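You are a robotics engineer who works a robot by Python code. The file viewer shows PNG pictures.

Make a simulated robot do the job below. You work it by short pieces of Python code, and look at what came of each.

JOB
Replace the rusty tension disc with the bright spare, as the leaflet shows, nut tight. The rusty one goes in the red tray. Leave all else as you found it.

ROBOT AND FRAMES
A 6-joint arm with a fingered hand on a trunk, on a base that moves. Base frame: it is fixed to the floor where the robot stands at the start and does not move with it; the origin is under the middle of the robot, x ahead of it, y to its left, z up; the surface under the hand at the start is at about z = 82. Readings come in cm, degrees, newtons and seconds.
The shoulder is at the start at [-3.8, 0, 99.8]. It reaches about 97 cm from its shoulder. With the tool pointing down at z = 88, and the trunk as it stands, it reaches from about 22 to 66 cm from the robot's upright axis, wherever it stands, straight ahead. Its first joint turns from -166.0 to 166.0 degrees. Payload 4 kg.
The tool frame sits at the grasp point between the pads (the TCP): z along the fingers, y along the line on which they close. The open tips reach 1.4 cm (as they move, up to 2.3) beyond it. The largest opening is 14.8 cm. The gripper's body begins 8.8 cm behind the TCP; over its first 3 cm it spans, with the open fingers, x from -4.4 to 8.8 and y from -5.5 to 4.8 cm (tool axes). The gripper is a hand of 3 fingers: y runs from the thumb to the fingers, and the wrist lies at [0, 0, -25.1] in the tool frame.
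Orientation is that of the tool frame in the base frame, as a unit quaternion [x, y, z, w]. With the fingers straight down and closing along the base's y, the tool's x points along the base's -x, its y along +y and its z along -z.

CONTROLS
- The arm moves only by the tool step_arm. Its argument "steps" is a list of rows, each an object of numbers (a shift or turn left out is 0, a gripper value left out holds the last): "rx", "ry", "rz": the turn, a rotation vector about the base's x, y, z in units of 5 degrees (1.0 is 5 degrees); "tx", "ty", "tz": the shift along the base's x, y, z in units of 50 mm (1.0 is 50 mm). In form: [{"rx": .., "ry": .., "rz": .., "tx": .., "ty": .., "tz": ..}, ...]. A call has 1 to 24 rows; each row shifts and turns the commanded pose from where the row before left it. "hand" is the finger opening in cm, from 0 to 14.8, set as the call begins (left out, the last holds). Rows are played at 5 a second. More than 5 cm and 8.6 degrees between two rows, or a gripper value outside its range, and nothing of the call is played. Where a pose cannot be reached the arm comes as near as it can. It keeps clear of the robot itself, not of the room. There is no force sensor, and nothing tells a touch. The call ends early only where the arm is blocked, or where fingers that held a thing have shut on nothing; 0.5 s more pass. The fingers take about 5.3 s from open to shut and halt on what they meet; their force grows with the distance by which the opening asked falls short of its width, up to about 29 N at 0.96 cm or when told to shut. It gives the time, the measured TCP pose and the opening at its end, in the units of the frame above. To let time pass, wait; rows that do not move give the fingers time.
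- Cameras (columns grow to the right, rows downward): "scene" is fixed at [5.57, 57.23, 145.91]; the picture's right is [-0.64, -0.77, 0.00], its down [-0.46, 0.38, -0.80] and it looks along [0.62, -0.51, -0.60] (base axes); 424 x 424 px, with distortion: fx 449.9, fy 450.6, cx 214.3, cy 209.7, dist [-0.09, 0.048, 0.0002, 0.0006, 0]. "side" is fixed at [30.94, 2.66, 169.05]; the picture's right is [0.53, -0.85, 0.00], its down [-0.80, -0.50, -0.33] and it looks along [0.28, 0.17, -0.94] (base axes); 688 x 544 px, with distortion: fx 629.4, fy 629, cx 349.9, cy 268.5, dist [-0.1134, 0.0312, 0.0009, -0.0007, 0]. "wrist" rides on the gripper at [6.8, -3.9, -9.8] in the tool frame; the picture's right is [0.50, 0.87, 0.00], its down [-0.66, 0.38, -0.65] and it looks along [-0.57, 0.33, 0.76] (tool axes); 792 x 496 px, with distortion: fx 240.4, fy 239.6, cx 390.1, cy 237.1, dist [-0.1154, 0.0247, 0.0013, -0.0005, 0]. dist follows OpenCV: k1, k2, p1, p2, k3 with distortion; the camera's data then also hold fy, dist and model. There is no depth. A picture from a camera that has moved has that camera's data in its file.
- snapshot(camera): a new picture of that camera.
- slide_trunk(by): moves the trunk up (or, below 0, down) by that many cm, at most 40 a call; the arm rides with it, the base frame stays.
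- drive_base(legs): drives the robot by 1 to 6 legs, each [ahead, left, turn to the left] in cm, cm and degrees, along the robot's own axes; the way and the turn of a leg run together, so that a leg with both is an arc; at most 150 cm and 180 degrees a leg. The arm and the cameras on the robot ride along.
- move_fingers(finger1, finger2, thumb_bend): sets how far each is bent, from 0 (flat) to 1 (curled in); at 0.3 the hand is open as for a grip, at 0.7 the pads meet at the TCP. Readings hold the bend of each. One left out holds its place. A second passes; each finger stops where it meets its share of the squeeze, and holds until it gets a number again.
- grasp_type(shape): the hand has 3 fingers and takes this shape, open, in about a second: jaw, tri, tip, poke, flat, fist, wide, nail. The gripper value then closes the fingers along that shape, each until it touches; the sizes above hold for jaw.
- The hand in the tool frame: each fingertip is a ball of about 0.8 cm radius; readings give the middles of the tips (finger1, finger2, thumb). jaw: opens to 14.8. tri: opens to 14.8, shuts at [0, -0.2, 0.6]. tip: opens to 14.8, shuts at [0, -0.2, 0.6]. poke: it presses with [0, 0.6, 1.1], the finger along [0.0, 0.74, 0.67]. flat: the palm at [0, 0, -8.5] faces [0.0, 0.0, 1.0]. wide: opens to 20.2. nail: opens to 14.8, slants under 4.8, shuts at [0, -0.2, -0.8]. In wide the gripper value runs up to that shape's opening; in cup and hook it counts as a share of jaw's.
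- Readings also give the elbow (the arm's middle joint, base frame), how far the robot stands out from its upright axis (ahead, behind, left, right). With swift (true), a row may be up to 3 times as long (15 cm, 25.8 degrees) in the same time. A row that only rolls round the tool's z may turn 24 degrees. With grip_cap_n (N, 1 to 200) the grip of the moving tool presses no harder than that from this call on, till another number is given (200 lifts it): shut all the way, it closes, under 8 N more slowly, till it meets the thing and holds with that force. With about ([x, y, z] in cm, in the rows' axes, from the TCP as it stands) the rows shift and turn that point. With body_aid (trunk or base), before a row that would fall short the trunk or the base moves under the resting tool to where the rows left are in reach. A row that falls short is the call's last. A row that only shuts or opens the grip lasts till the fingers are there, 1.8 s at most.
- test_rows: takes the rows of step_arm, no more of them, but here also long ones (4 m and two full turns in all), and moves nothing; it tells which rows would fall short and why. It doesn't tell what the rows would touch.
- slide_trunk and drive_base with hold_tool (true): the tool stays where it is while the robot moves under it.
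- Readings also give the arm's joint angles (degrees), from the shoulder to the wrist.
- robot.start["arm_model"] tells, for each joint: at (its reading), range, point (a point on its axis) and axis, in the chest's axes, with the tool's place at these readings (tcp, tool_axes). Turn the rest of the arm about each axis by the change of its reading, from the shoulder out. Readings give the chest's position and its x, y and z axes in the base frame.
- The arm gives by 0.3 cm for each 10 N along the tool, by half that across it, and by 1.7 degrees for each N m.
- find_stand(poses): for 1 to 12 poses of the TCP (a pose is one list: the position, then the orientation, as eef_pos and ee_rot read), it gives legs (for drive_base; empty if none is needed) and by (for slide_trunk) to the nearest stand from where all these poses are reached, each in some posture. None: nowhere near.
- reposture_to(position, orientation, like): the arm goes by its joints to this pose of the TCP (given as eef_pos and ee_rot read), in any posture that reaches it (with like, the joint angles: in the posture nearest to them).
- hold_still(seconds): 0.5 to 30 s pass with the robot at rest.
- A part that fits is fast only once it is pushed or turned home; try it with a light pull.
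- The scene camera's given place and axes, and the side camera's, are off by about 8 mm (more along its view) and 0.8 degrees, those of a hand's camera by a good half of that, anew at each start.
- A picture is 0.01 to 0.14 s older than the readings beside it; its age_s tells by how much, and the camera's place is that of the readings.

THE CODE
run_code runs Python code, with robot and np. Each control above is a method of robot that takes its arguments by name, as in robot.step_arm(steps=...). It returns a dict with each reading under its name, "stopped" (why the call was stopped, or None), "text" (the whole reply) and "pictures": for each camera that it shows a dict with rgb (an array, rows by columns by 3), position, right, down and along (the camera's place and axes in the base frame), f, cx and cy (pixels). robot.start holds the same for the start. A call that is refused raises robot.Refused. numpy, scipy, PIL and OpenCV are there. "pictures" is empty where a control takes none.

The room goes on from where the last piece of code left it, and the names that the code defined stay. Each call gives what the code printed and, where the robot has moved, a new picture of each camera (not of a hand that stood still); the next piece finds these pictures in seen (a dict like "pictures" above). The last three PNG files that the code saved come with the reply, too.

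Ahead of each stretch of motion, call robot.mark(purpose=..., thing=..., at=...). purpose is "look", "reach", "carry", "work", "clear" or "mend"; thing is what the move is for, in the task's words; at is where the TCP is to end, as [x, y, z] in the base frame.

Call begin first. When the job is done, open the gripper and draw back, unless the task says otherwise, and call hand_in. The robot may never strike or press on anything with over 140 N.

Request:
begin()

```text
The code runs in /workdir/runs/start0.
clock: 0.0
eef_pos: [46.32, 2.19, 101.62]
ee_rot: [0.0, 1.0, 0.0, 0.0]
finger_gap: 14.8
shape: jaw
bend: [0.3, 0.3, 0.3]
fingertips: [[7.15, 4.04, 0.54], [-7.08, 4.06, 0.63], [0.0, -8.18, 0.59]]
joint angles: [-2.8, 8.0, 0.0, 88.8, -0.6, 71.9, -87.1]
elbow: [12.07, 0.61, 133.81]
trunk travel left (down, up): [-14.7, 17.0]
robot x, y, heading: [0.08, 0.19, -0.2]
stands out: [54.5, 31.6, 33.9, 26.0]
chest position: [-6.68, -0.02, 100.43]
chest axes: [[0.9804, 0.0, -0.1971], [0.0, 1.0, 0.0], [0.1971, 0.0, 0.9804]]
at 0 s; pictures: scene, wrist, side
```

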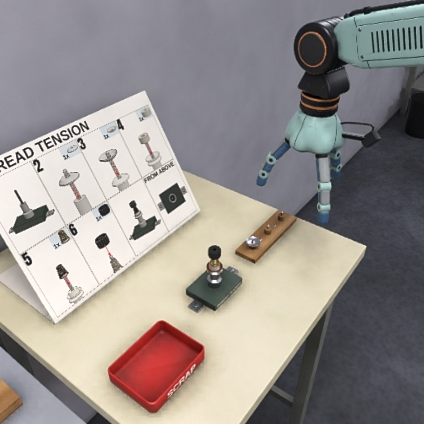

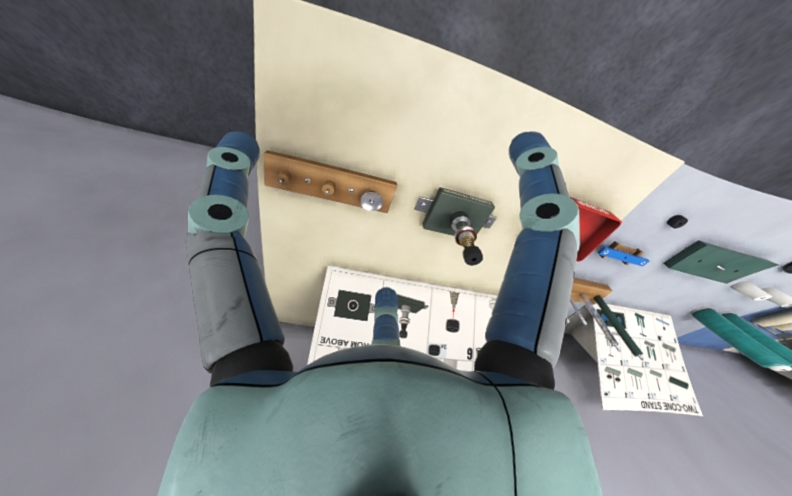

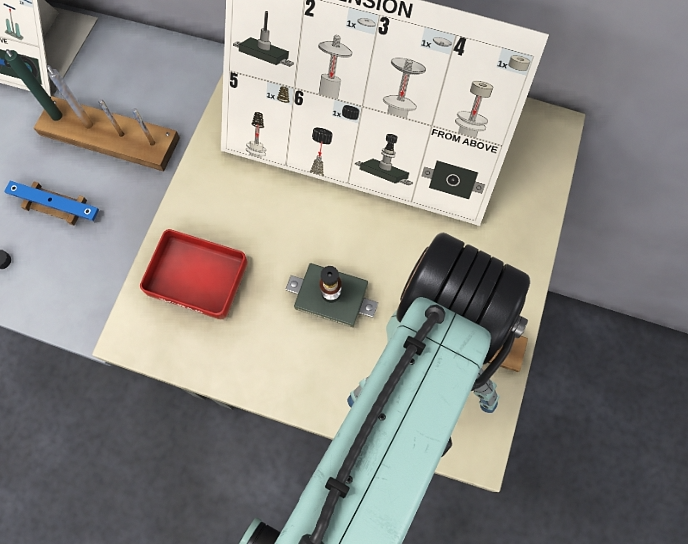

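```python
import cv2, json
from PIL import Image
print(robot.start.keys())
print(robot.start['text'])
print(robot.start['arm_model'])
P=robot.start['pictures']
for k,v in P.items():
    print(k,{a:b for a,b in v.items() if a!='rgb'})
def crop(p,box,s,name):
    im=p['rgb'] if isinstance(p,dict) else p
    x0,y0,x1,y1=box
    c=im[y0:y1,x0:x1]
    Image.fromarray(cv2.resize(c,None,fx=s,fy=s,interpolation=cv2.INTER_CUBIC)).save(name)
crop(P['side'],(210,0,560,230),4,'a.png')
crop(P['scene'],(170,190,310,330),7,'b.png')
crop(P['wrist'],(250,130,510,290),5,'c.png')
```

```text
dict_keys(['stopped', 'text', 'clock', 'eef_pos', 'ee_rot', 'finger_gap', 'shape', 'bend', 'fingertips', 'joint angles', 'elbow', 'trunk travel left (down, up)', 'robot x, y, heading', 'stands out', 'chest position', 'chest axes', 'pictures', 'arm_model'])
clock: 0.0
eef_pos: [46.32, 2.19, 101.62]
ee_rot: [0.0, 1.0, 0.0, 0.0]
finger_gap: 14.8
shape: jaw
bend: [0.3, 0.3, 0.3]
fingertips: [[7.15, 4.04, 0.54], [-7.08, 4.06, 0.63], [0.0, -8.18, 0.59]]
joint angles: [-2.8, 8.0, 0.0, 88.8, -0.6, 71.9, -87.1]
elbow: [12.07, 0.61, 133.81]
trunk travel left (down, up): [-14.7, 17.0]
robot x, y, heading: [0.08, 0.19, -0.2]
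stands out: [54.5, 31.6, 33.9, 26.0]
chest position: [-6.68, -0.02, 100.43]
chest axes: [[0.9804, 0.0, -0.1971], [0.0, 1.0, 0.0], [0.1971, 0.0, 0.9804]]
{'at': [-2.8, 8.0, 0.0, 88.76, -0.57, 71.88, -87.09], 'range': [[-164.0, 164.0], [-84.0, 118.0], [0.0, 0.0], [2.0, 147.0], [-164.0, 164.0], [-115.0, 115.0], [-172.0, 172.0]], 'point': [[3.0, 0.0, -16.75], [3.0, 0.0, 0.0], [4.56, 0.08, 11.12], [11.96, 0.44, 36.55], [23.38, 1.0, 39.02], [46.69, 2.13, 36.26], [48.07, 2.14, 29.39]], 'axis': [[0.0, 0.0, -1.0], [-0.0488, 0.9988, 0.0], [0.0, 0.0, 0.0], [-0.0488, 0.9988, 0.0], [0.9919, 0.0485, -0.1176], [-0.05, 0.9987, -0.0099], [0.1973, 0.0001, -0.9803]], 'slides': [False, False, False, False, False, False, False], 'tcp': [51.64, 2.14, 11.68], 'tool_axes': [[-0.9803, -0.0001, -0.1973], [-0.0002, 1.0, 0.0001], [0.1973, 0.0001, -0.9803]]}
scene {'position': array([  5.57,  57.23, 145.91]), 'right': array([-0.6373, -0.7706,  0.    ]), 'down': array([-0.4638,  0.3836, -0.7986]), 'along': array([ 0.6154, -0.509 , -0.6018]), 'f': 449.9, 'cx': 214.3, 'cy': 209.7, 'fy': 450.6, 'dist': array([-0.09  ,  0.048 ,  0.0002,  0.0006,  0.    ]), 'model': 'radial', 'age_s': 0.108}
wrist {'position': array([ 39.55,  -1.82, 111.38]), 'right': array([-0.4998,  0.8662,  0.0013]), 'down': array([0.6549, 0.3769, 0.655 ]), 'along': array([ 0.5668,  0.3283, -0.7556]), 'f': 240.4, 'cx': 390.1, 'cy': 237.1, 'fy': 239.6, 'dist': array([-0.1154,  0.0247,  0.0013, -0.0005,  0.    ]), 'model': 'radial', 'age_s': 0.118}
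side {'position': array([ 30.94,   2.66, 169.05]), 'right': array([ 0.5252, -0.8509,  0.    ]), 'down': array([-0.803 , -0.4956, -0.331 ]), 'along': array([ 0.2816,  0.1738, -0.9436]), 'f': 629.4, 'cx': 349.9, 'cy': 268.5, 'fy': 629.0, 'dist': array([-0.1134,  0.0312,  0.0009, -0.0007,  0.    ]), 'model': 'radial', 'age_s': 0.113}
at 0 s; pictures: a.png, b.png, c.png
```

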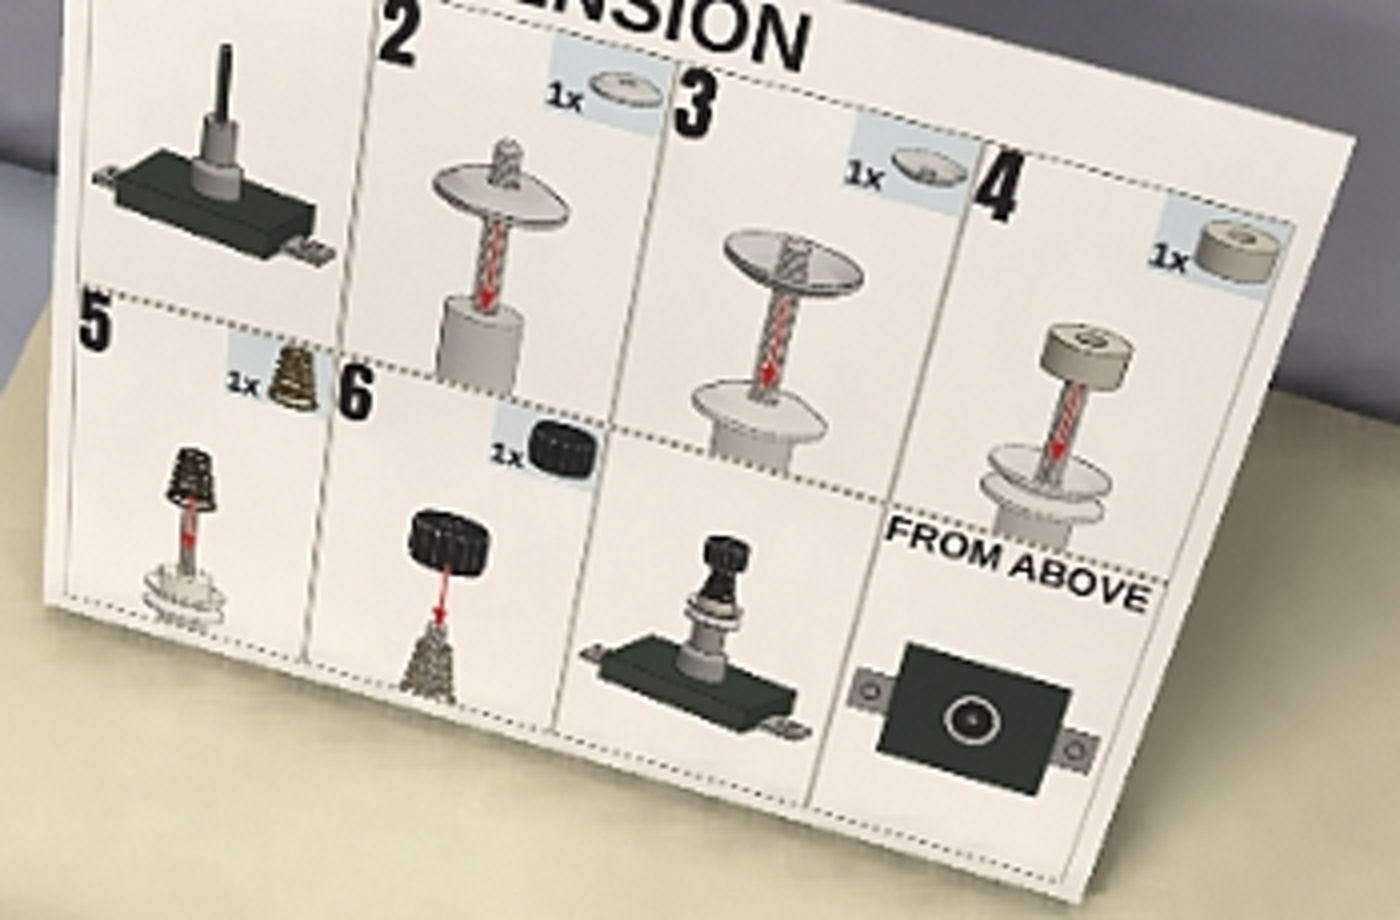

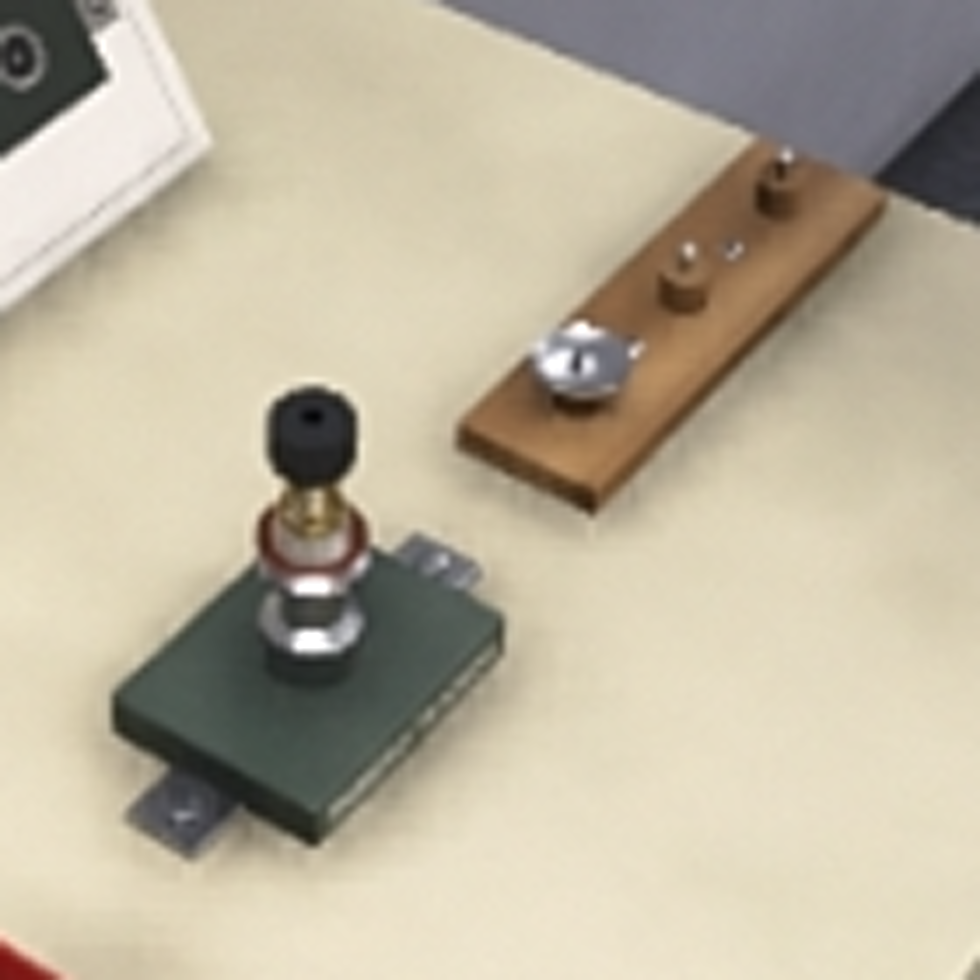

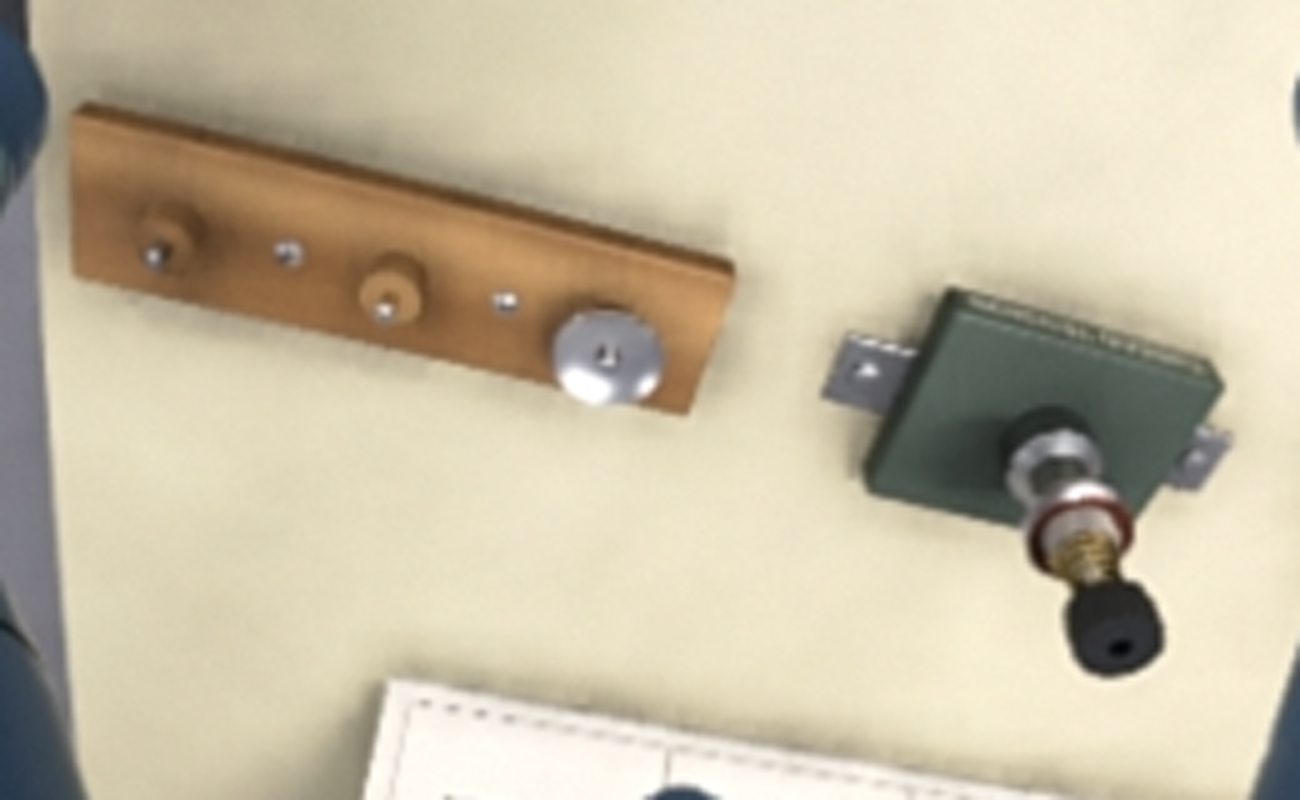

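```python
def snap(cam,n=1):
    ims=[]
    for i in range(n):
        r=robot.snapshot(camera=cam); p=r['pictures'][cam]; ims.append(p['rgb'].astype(float))
    p=dict(p); p['rgb']=np.clip(np.mean(ims,0)+.5,0,255).astype(np.uint8)
    return p
def K(p): return np.array([[p['f'],0,p['cx']],[0,p['fy'],p['cy']],[0,0,1.]])
def Rc(p): return np.array([p['right'],p['down'],p['along']],float)
def ray(p,uv):
    xy=cv2.undistortPointsIter(np.array([[uv]],float),K(p),np.array(p['dist'],float),None,None,(3,100,1e-9))[0,0]
    d=Rc(p).T@np.array([xy[0],xy[1],1]); return np.array(p['position'],float),d/np.linalg.norm(d)
def proj(p,X):
    X=np.atleast_2d(np.array(X,float)); Xc=(X-p['position'])@Rc(p).T
    return cv2.projectPoints(Xc,np.zeros(3),np.zeros(3),K(p),np.array(p['dist'],float))[0][:,0]
def atz(p,uv,z):
    o,d=ray(p,uv); return o+d*(z-o[2])/d[2]
def tri(obs):
    A=np.zeros((3,3));b=np.zeros(3);rs=[]
    for p,uv in obs:
        o,d=ray(p,uv);M=np.eye(3)-np.outer(d,d);A+=M;b+=M@o;rs.append((o,M))
    X=np.linalg.solve(A,b); return X,[float(np.linalg.norm(M@(X-o))) for o,M in rs]
np.set_printoptions(precision=3,suppress=True)
S0={c:snap(c,4) for c in ['scene','side','wrist']}
print(robot.snapshot(camera='side')['text'])
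crop(S0['side'],(280,250,390,335),10,'a.png')
crop(S0['scene'],(230,200,305,270),13,'b.png')
crop(S0['wrist'],(310,170,400,225),14,'c.png')
```

```text
taken
at 0 s; pictures: a.png, b.png, c.png
```

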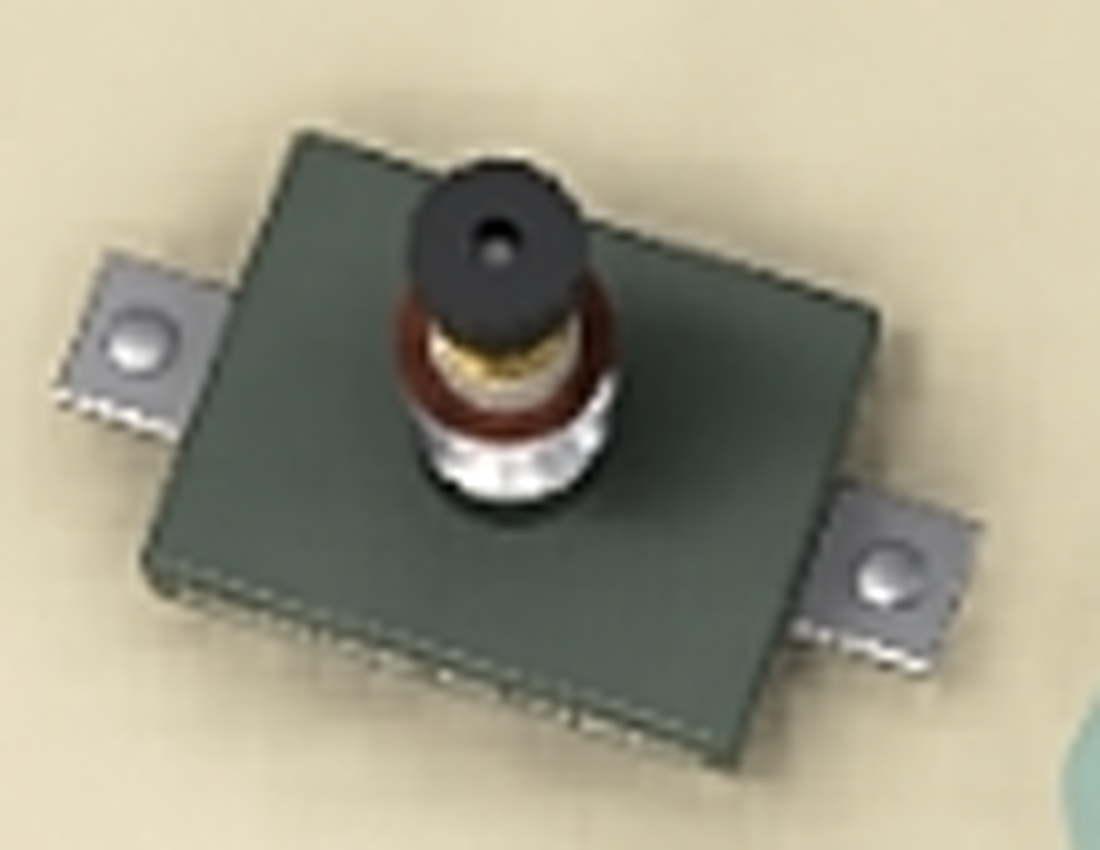

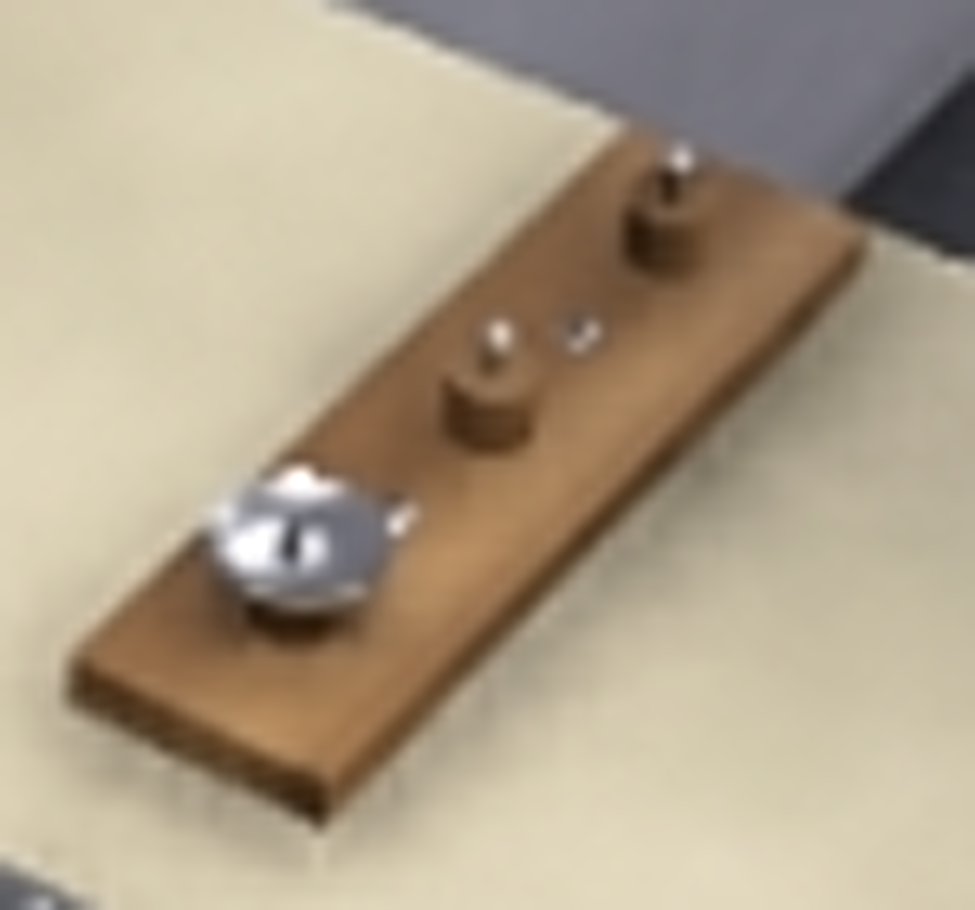

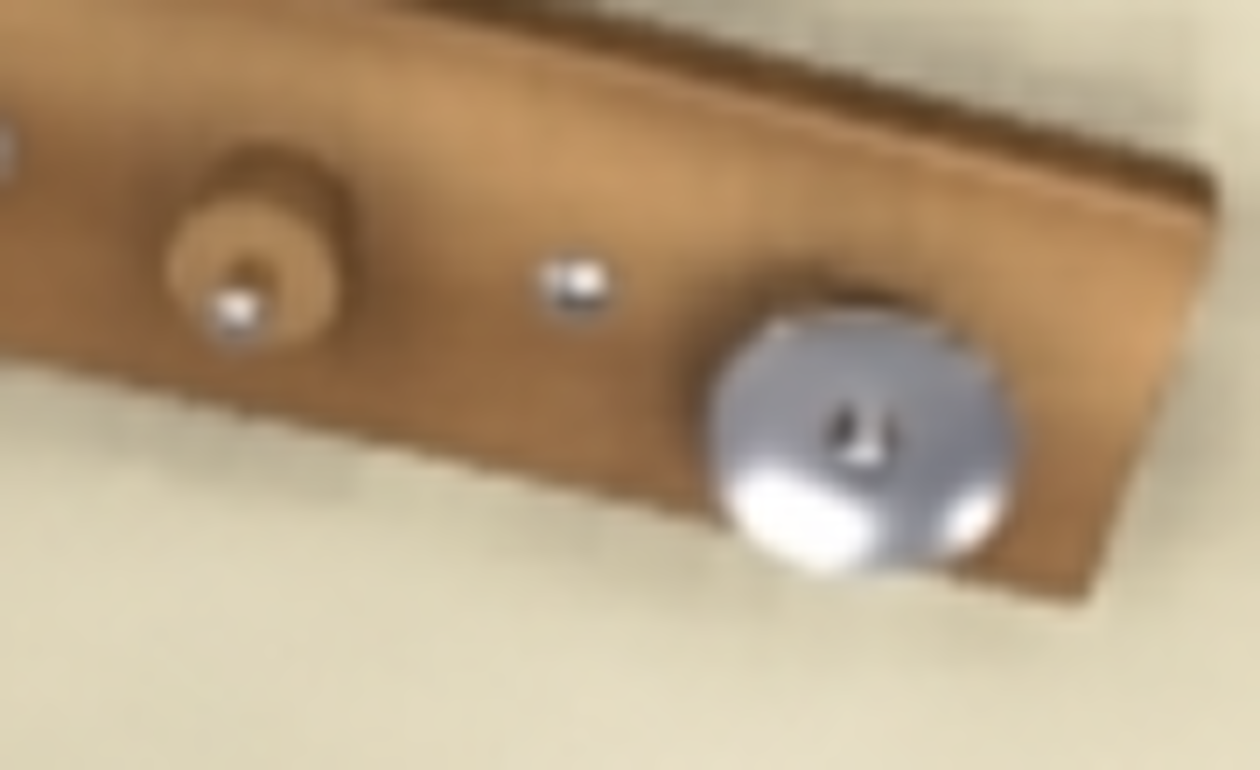

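```python
def px(box0,s,X,Y): return (box0[0]+(X+.5)/s-.5, box0[1]+(Y+.5)/s-.5)
sc,si,wr=S0['scene'],S0['side'],S0['wrist']
F={
'nut':[(sc,px((170,190),7,313,416)),(si,px((280,250),10,497,242)),(wr,px((250,130),5,1120,647))],
'screwL':[(sc,px((170,190),7,183,812)),(si,px((280,250),10,140,343)),(wr,px((250,130),5,1198,458))],
'screwR':[(sc,px((170,190),7,440,562)),(si,px((280,250),10,888,575)),(wr,px((250,130),5,866,372))],
'plateNL':[(sc,px((170,190),7,318,815)),(si,px((280,250),10,143,555)),(wr,px((250,130),5,1224,386))],
'plateNR':[(sc,px((170,190),7,504,618)),(si,px((280,250),10,745,742)),(wr,px((250,130),5,957,308))],
'plateFL':[(sc,px((170,190),7,112,700)),(si,px((280,250),10,300,128))],
'plateFR':[(si,px((280,250),10,884,310)),(wr,px((250,130),5,875,492))],
'peg2':[(sc,px((230,200),13,497,335)),(wr,px((310,170),14,237,310))],
'peg3':[(sc,px((230,200),13,680,158)),(wr,px((250,130),5,156,257))],
'spare':[(sc,px((230,200),13,303,540)),(wr,px((310,170),14,862,440))],
'bNL':[(sc,px((230,200),13,327,785)),(wr,px((310,170),14,1215,218))],
'bFL':[(sc,px((230,200),13,70,662)),(wr,px((310,170),14,1088,603))],
}
for k,o in F.items(): print(k,*tri(o))
crop(S0['scene'],(195,238,235,295),18,'a.png')
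crop(S0['wrist'],(440,205,495,272),15,'b.png')
crop(S0['scene'],(245,130,355,235),9,'c.png')
```

```text
nut [52.614 18.462 90.832] [0.19154614234992381, 0.6492523829027462, 0.5396390265562369]
screwL [51.207 24.176 80.817] [0.21445333594200766, 0.6386425905114591, 0.5047650505613653]
screwR [53.788 12.788 81.189] [0.18579321187043477, 0.7191764087726062, 0.6111070760558815]
plateNL [48.3   22.047 81.811] [0.27580857503702344, 0.6938888371678352, 0.5741928324626757]
plateNR [50.42  13.324 81.875] [0.15345149543437983, 0.5663788465268247, 0.47996430655769906]
plateFL [54.352 24.021 82.762] [0.06588135838321071, 0.06588135838321191]
plateFR [57.312 15.344 81.236] [0.440174159088054, 0.4401741590880383]
peg2 [57.639 -1.085 83.453] [0.10142868226407185, 0.10142868226404216]
peg3 [58.955 -6.953 83.605] [0.0931347452401891, 0.09313474524019977]
spare [56.175  4.839 83.133] [0.11858171701156667, 0.11858171701157039]
bNL [53.132  7.118 81.275] [0.16656677118651314, 0.16656677118651614]
bFL [57.887  8.353 81.304] [0.12883540173686084, 0.12883540173685656]
at 0 s; pictures: a.png, b.png, c.png
```

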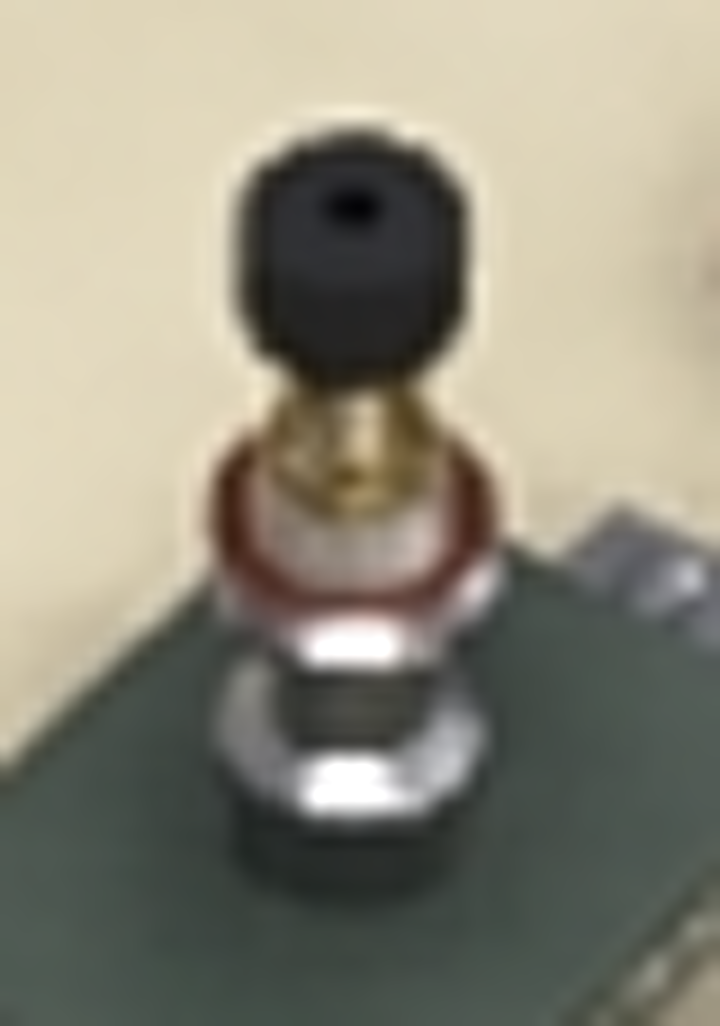

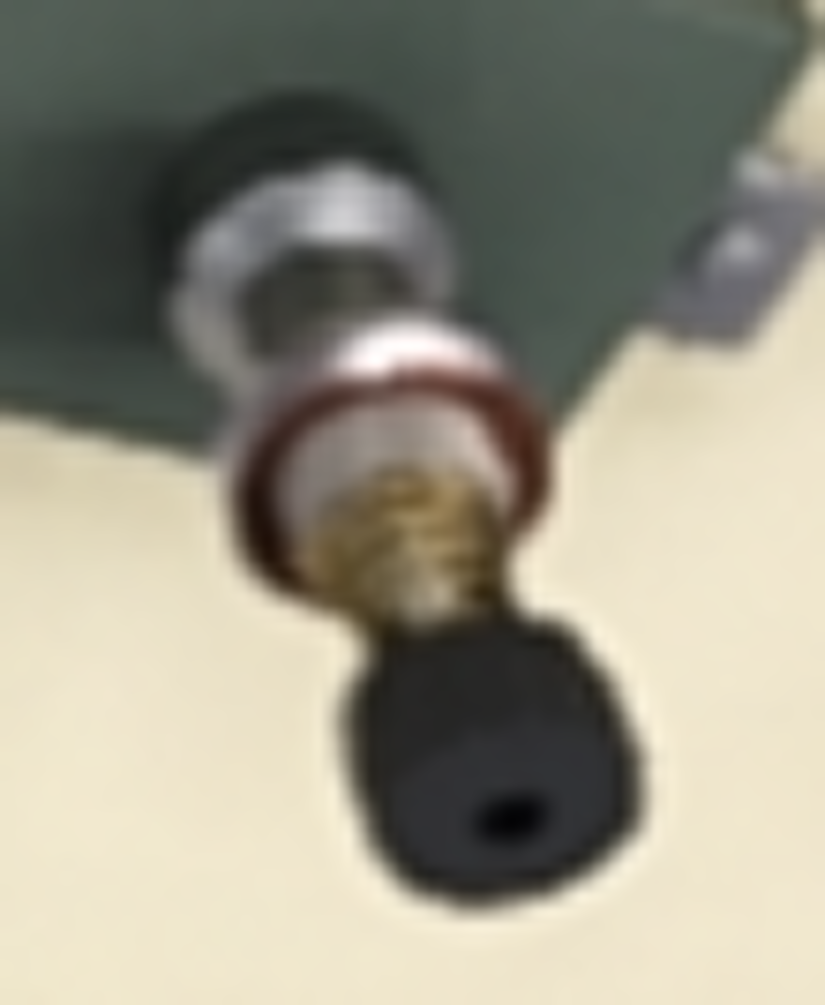

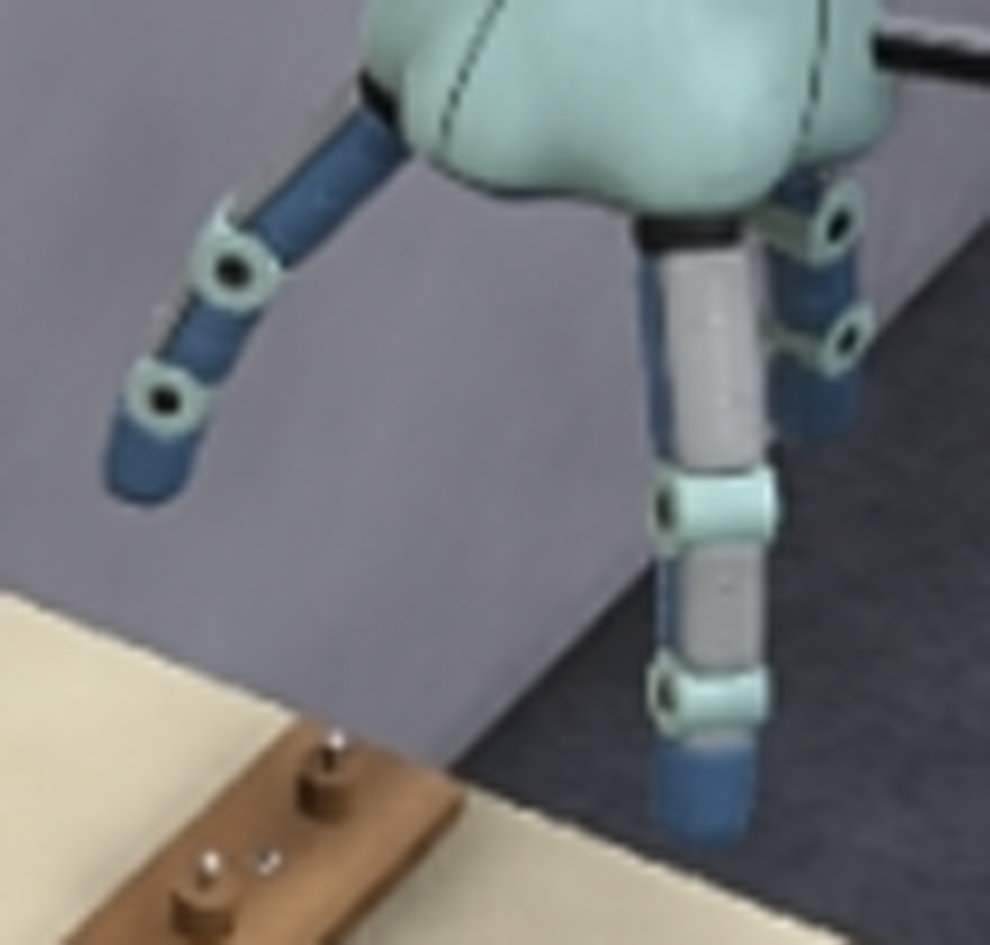

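```python
from scipy.spatial.transform import Rotation as Rot
print(repr(robot.start['eef_pos']),repr(robot.start['ee_rot']),robot.start['fingertips'])
rows=[dict(tx=6.3/5,ty=16.3/5,tz=-5/5,rz=-236/5),dict(tz=-5.5/5),dict(rz=165/5),dict(rz=165/5)]
print(robot.test_rows(steps=rows)['text'])
for nm,uv in dict(leafBR=(482,223),leafBL=(221,151),trayc=(195,273),tabNL=(94,356),tabNR=(499,491),tabFR=(585,113)).items(): print(nm,atz(si,uv,80.5))
print(tri([(si,(548,35)),(sc,(146,90))]))
crop(S0['wrist'],(170,110,610,400),3,'a.png')
crop(S0['side'],(330,340,540,470),6,'b.png')
crop(S0['scene'],(0,85,205,325),5,'c.png')
```

```text
[46.32, 2.19, 101.62] [0.0, 1.0, 0.0, 0.0] [[7.15, 4.04, 0.54], [-7.08, 4.06, 0.63], [0.0, -8.18, 0.59]]
every row is in reach
fingertips at the last pose, as now bent (base frame): [[48.9, 11.1, 90.5], [47.9, 25.2, 90.5], [60.7, 19.0, 90.5]]
leafBR [74.371  5.567 80.5  ]
leafBL [63.549 47.174 80.5  ]
trayc [44.587 38.325 80.5  ]
tabNL [26.471 43.459 80.5  ]
tabNR [ 40.846 -14.899  80.5  ]
tabFR [101.598  -0.043  80.5  ]
(array([ 87.337,   9.115, 108.139]), [0.1186603403264799, 0.11866034032648613])
at 0 s; pictures: scene, wrist, side, a.png, b.png, c.png
```

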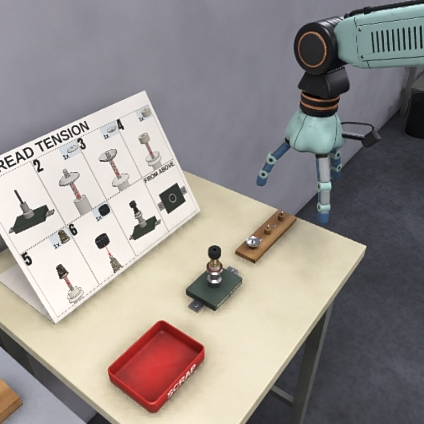

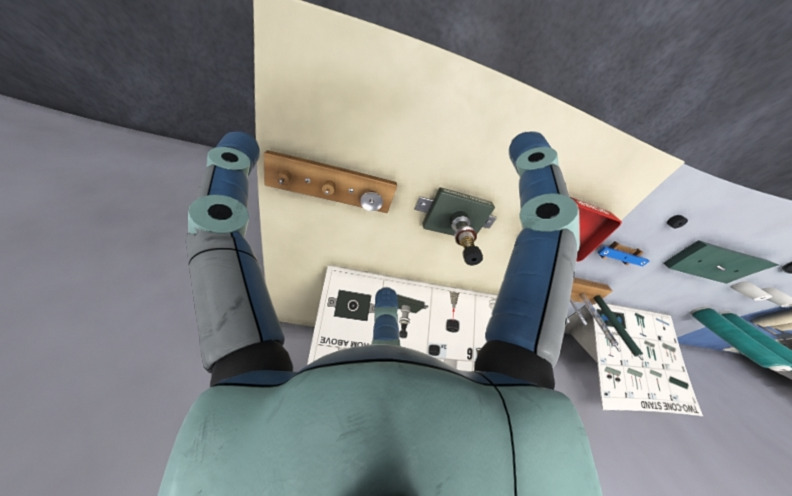

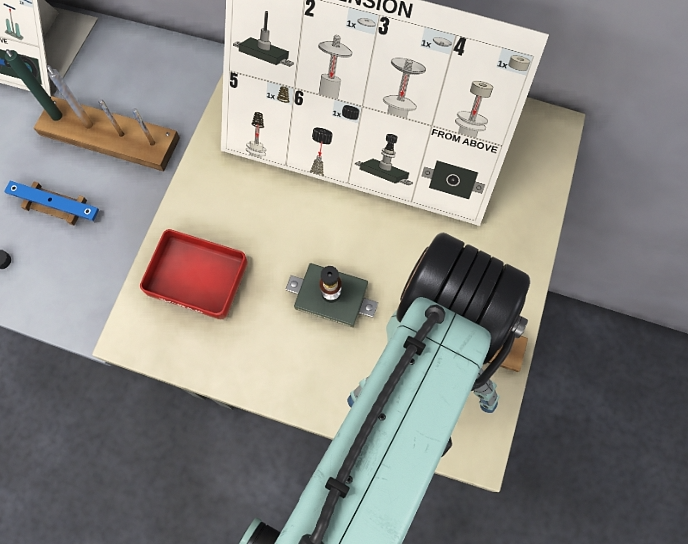

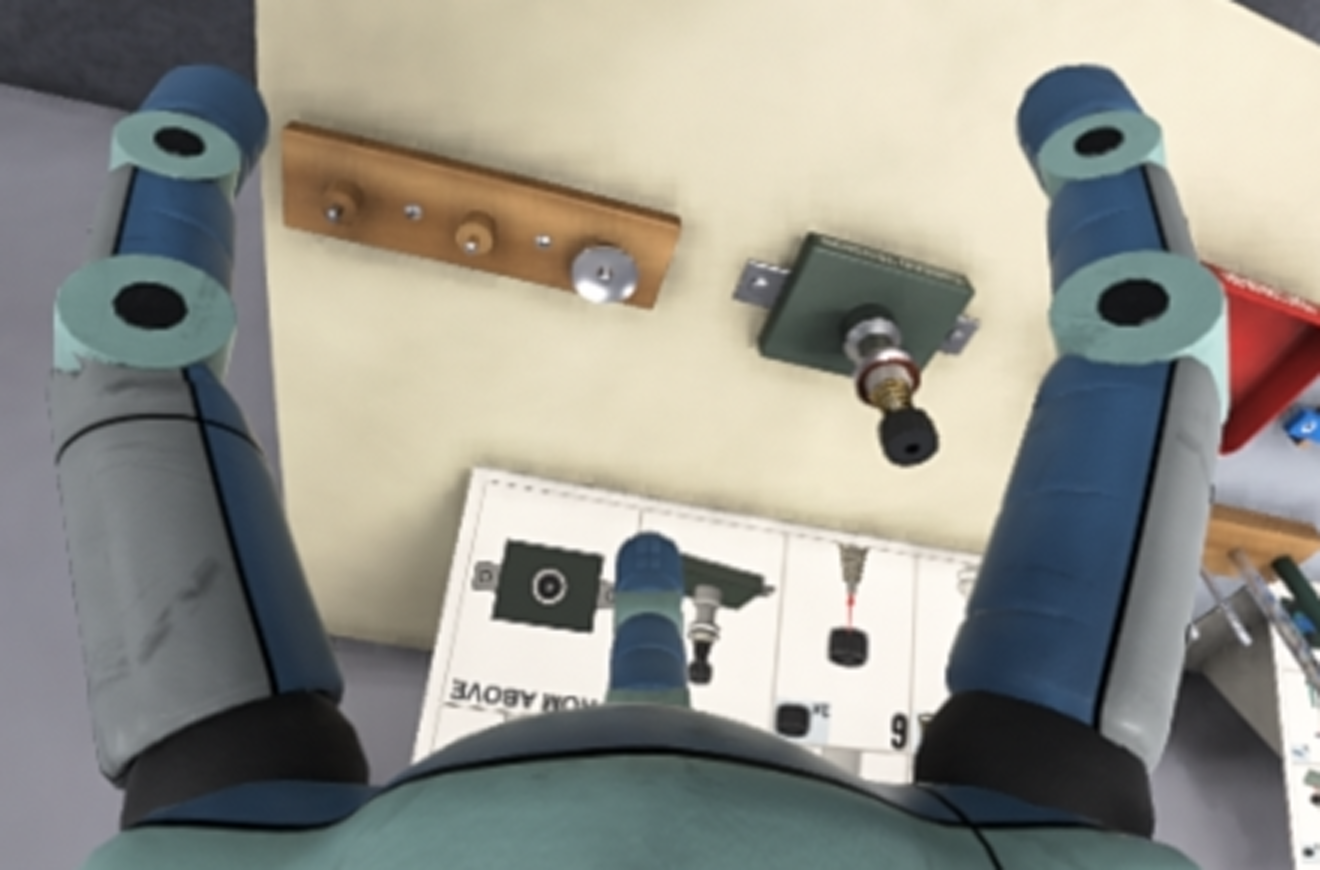

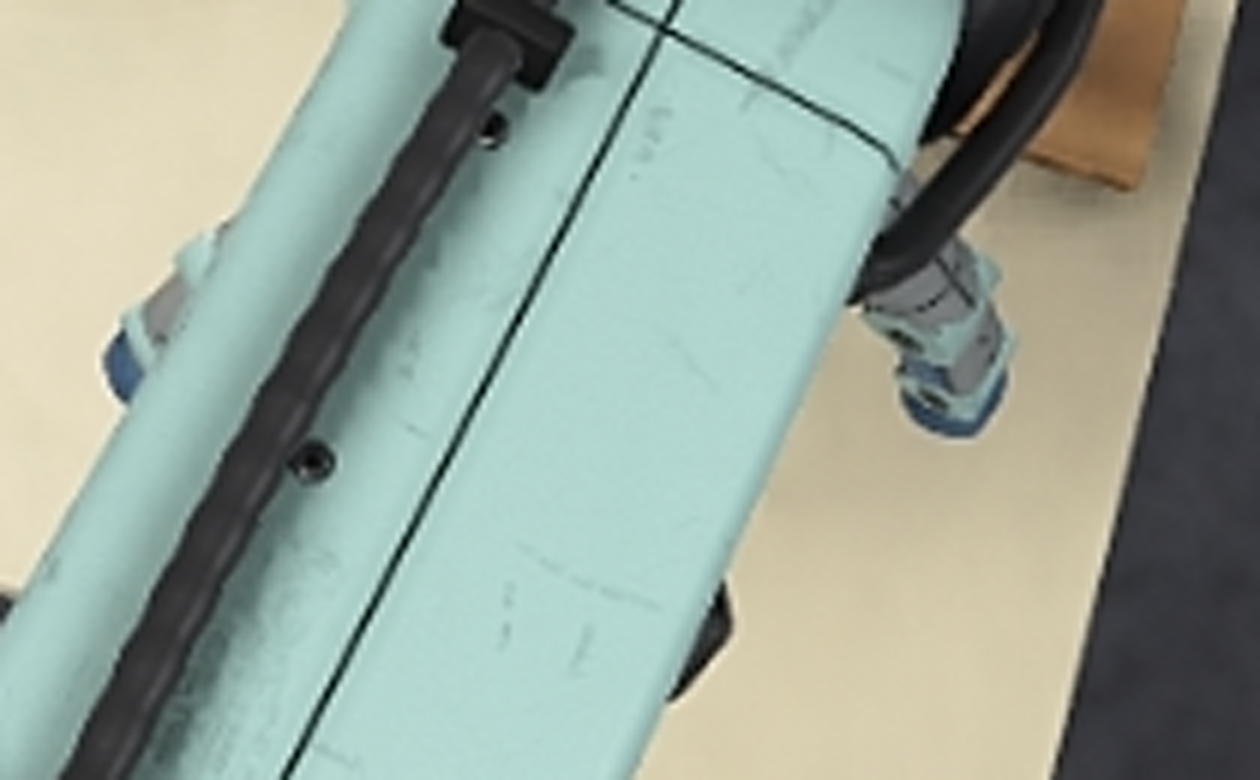

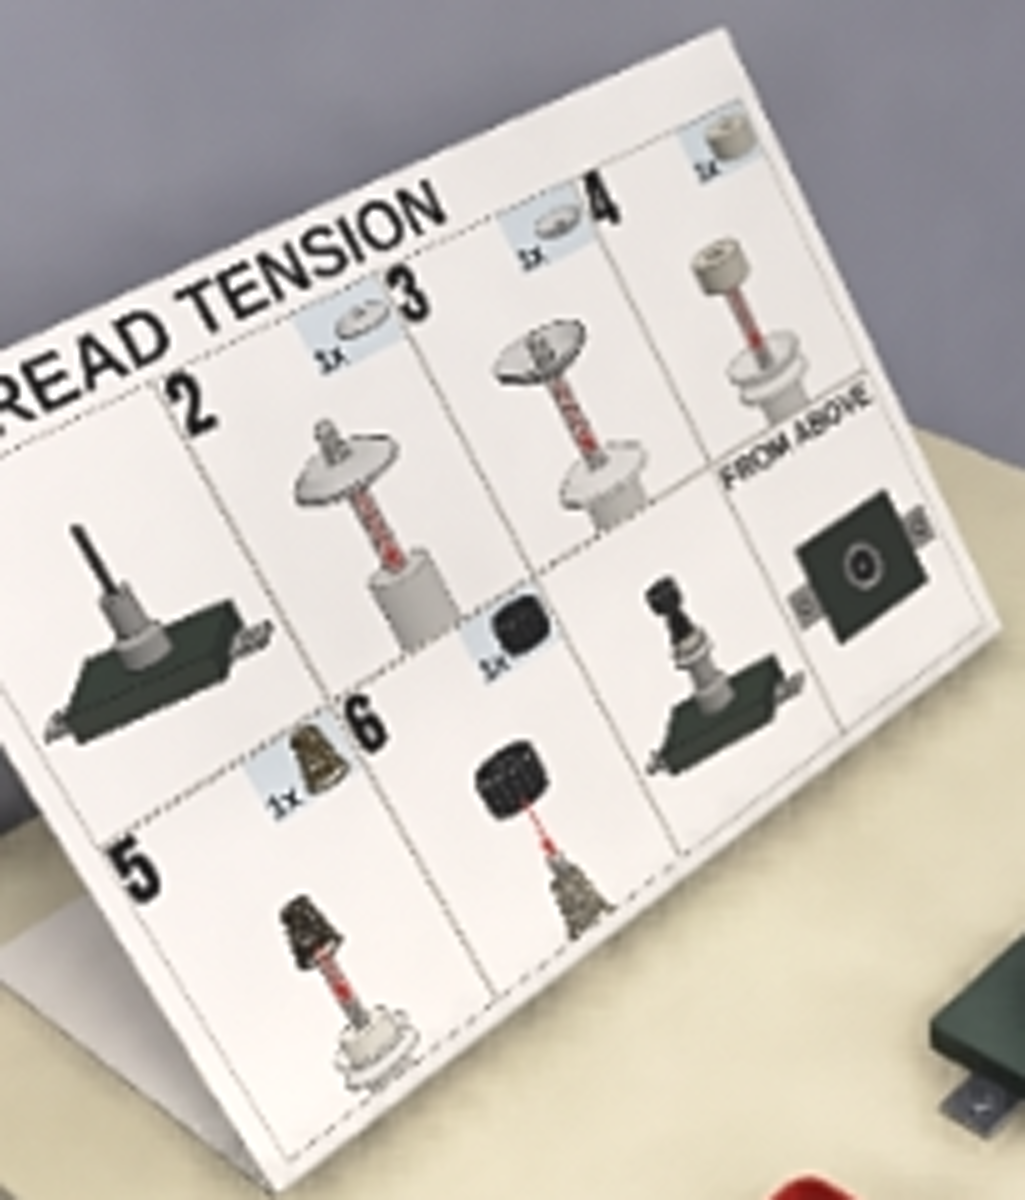

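```python
cmd=np.array([46.32,2.19,101.62,0.0])
LOG=[]
R0=Rot.from_quat([0,1,0,0])
def state(r):
    R=Rot.from_quat(r['ee_rot']); e=(R*(Rot.from_euler('z',cmd[3],degrees=True)*R0).inv()).as_rotvec(degrees=True)
    print('t',r['clock'],'stop',r['stopped'],'cmd',cmd,'pos',r['eef_pos'],'roterr',e,'gap',r['finger_gap'],'\n tips',r['fingertips'],'bend',r['bend'],'j',r['joint angles'])
def play(pts,**kw):
    global cmd,last
    pts=np.array(pts,float); d=np.diff(np.vstack([cmd,pts]),axis=0)
    rows=[dict(tx=float(a[0]/5),ty=float(a[1]/5),tz=float(a[2]/5),rz=float(a[3]/5)) for a in d]
    r=robot.step_arm(steps=rows,**kw); cmd=pts[-1].copy(); last=r; LOG.append((cmd.copy(),r)); state(r); return r
def prof(n):
    if n<4: return np.arange(1,n+1)/n
    w=np.ones(n); w[0]=w[-1]=.5
    return np.cumsum(w)/w.sum()
def line(to,n,frm=None):
    frm=cmd if frm is None else np.array(frm,float)
    return [frm+(np.array(to,float)-frm)*s for s in prof(n)]
robot.mark(purpose='reach',thing='nut',at=[52.6,18.5,91.2])
r=play(line([50.5,10.5,98.5,-100],13),hand=9)
print(r['text']); print(r['pictures'].keys())
S1={c:snap(c,3) for c in ['scene','side','wrist']}; S1['r']=r
r=play(line([52.6,18.5,96.0,-234],17),hand=4.5)
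S2={c:snap(c,3) for c in ['scene','side','wrist']}; S2['r']=r
Image.fromarray(S1['wrist']['rgb']).save('a.png')
```

```text
t 3.0 stop None cmd [  50.5   10.5   98.5 -100. ] pos [50.43, 10.42, 98.56] roterr [-0.235  0.102 -0.139] gap 8.98 
 tips [[4.58, 2.66, 0.66], [-4.51, 2.58, 0.58], [-0.05, -5.25, 0.58]] bend [0.46, 0.46, 0.46] j [-12.2, 17.4, 0.0, 79.6, -2.7, 72.0, 22.8]
clock: 3.0
eef_pos: [50.43, 10.42, 98.56]
ee_rot: [0.767, 0.642, -0.002, 0.001]
finger_gap: 8.98
shape: jaw
bend: [0.46, 0.46, 0.46]
fingertips: [[4.58, 2.66, 0.66], [-4.51, 2.58, 0.58], [-0.05, -5.25, 0.58]]
joint angles: [-12.2, 17.4, 0.0, 79.6, -2.7, 72.0, 22.8]
elbow: [17.63, 3.03, 130.91]
joints allow a turn about the tool's z of: [150.0, -190.0]
trunk travel left (down, up): [-14.7, 17.0]
robot x, y, heading: [0.08, 0.19, -0.2]
stands out: [56.3, 31.6, 33.9, 26.0]
chest position: [-6.67, -0.02, 100.43]
chest axes: [[0.9804, 0.0, -0.1972], [0.0, 1.0, 0.0], [0.1972, 0.0, 0.9804]]
dict_keys([])
t 6.9 stop None cmd [  52.6   18.5   96.  -234. ] pos [52.69, 18.43, 95.96] roterr [-0.204  0.104 -0.258] gap 4.5 
 tips [[2.66, 1.35, 0.6], [-2.62, 1.5, 0.64], [0.04, -2.94, 0.56]] bend [0.58, 0.58, 0.58] j [-19.9, 25.6, 0.0, 71.0, -4.2, 72.9, 165.1]
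at 7 s; pictures: scene, wrist, side, a.png
```

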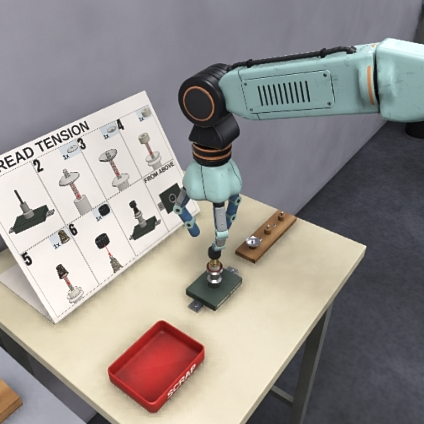

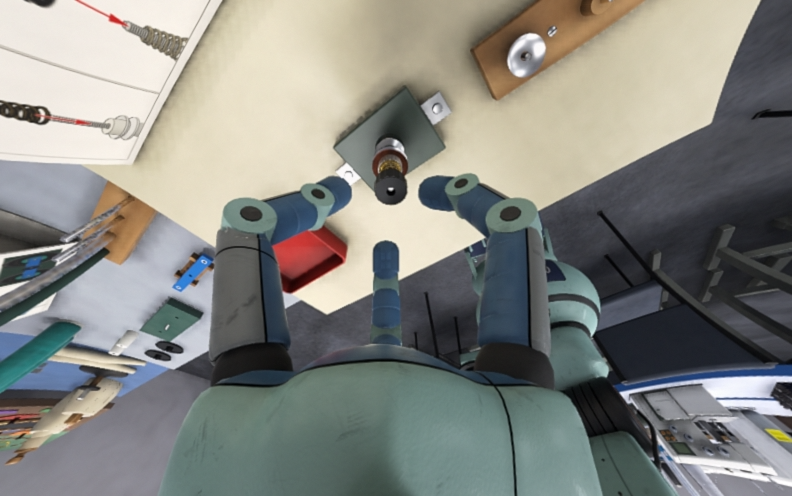

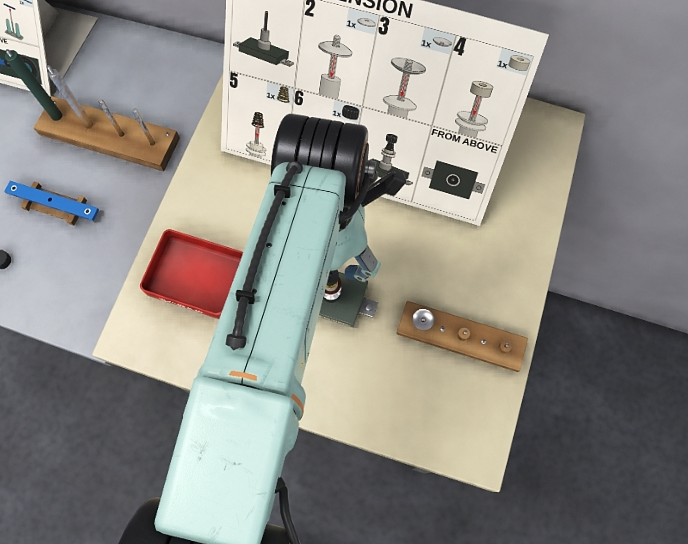

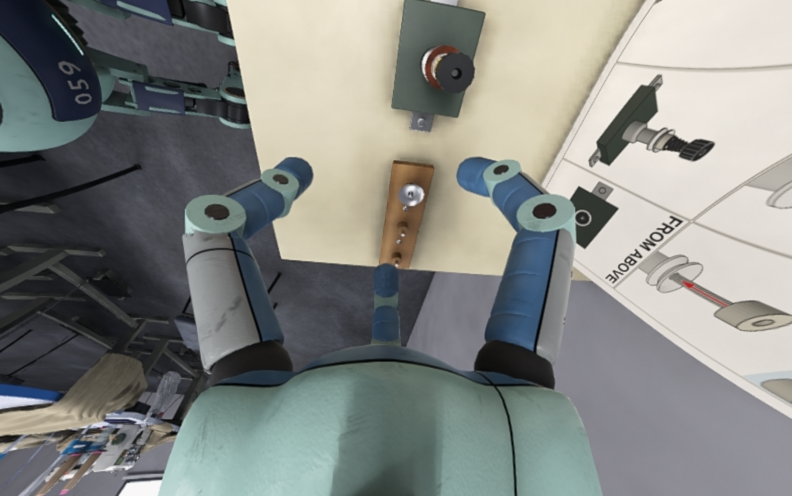

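```python
crop(S1['wrist'],(375,0,505,140),8,'a.png')
crop(S1['wrist'],(360,150,460,280),8,'b.png')
crop(S2['wrist'],(320,75,470,215),8,'c.png')
```

```text
at 7 s; pictures: a.png, b.png, c.png
```

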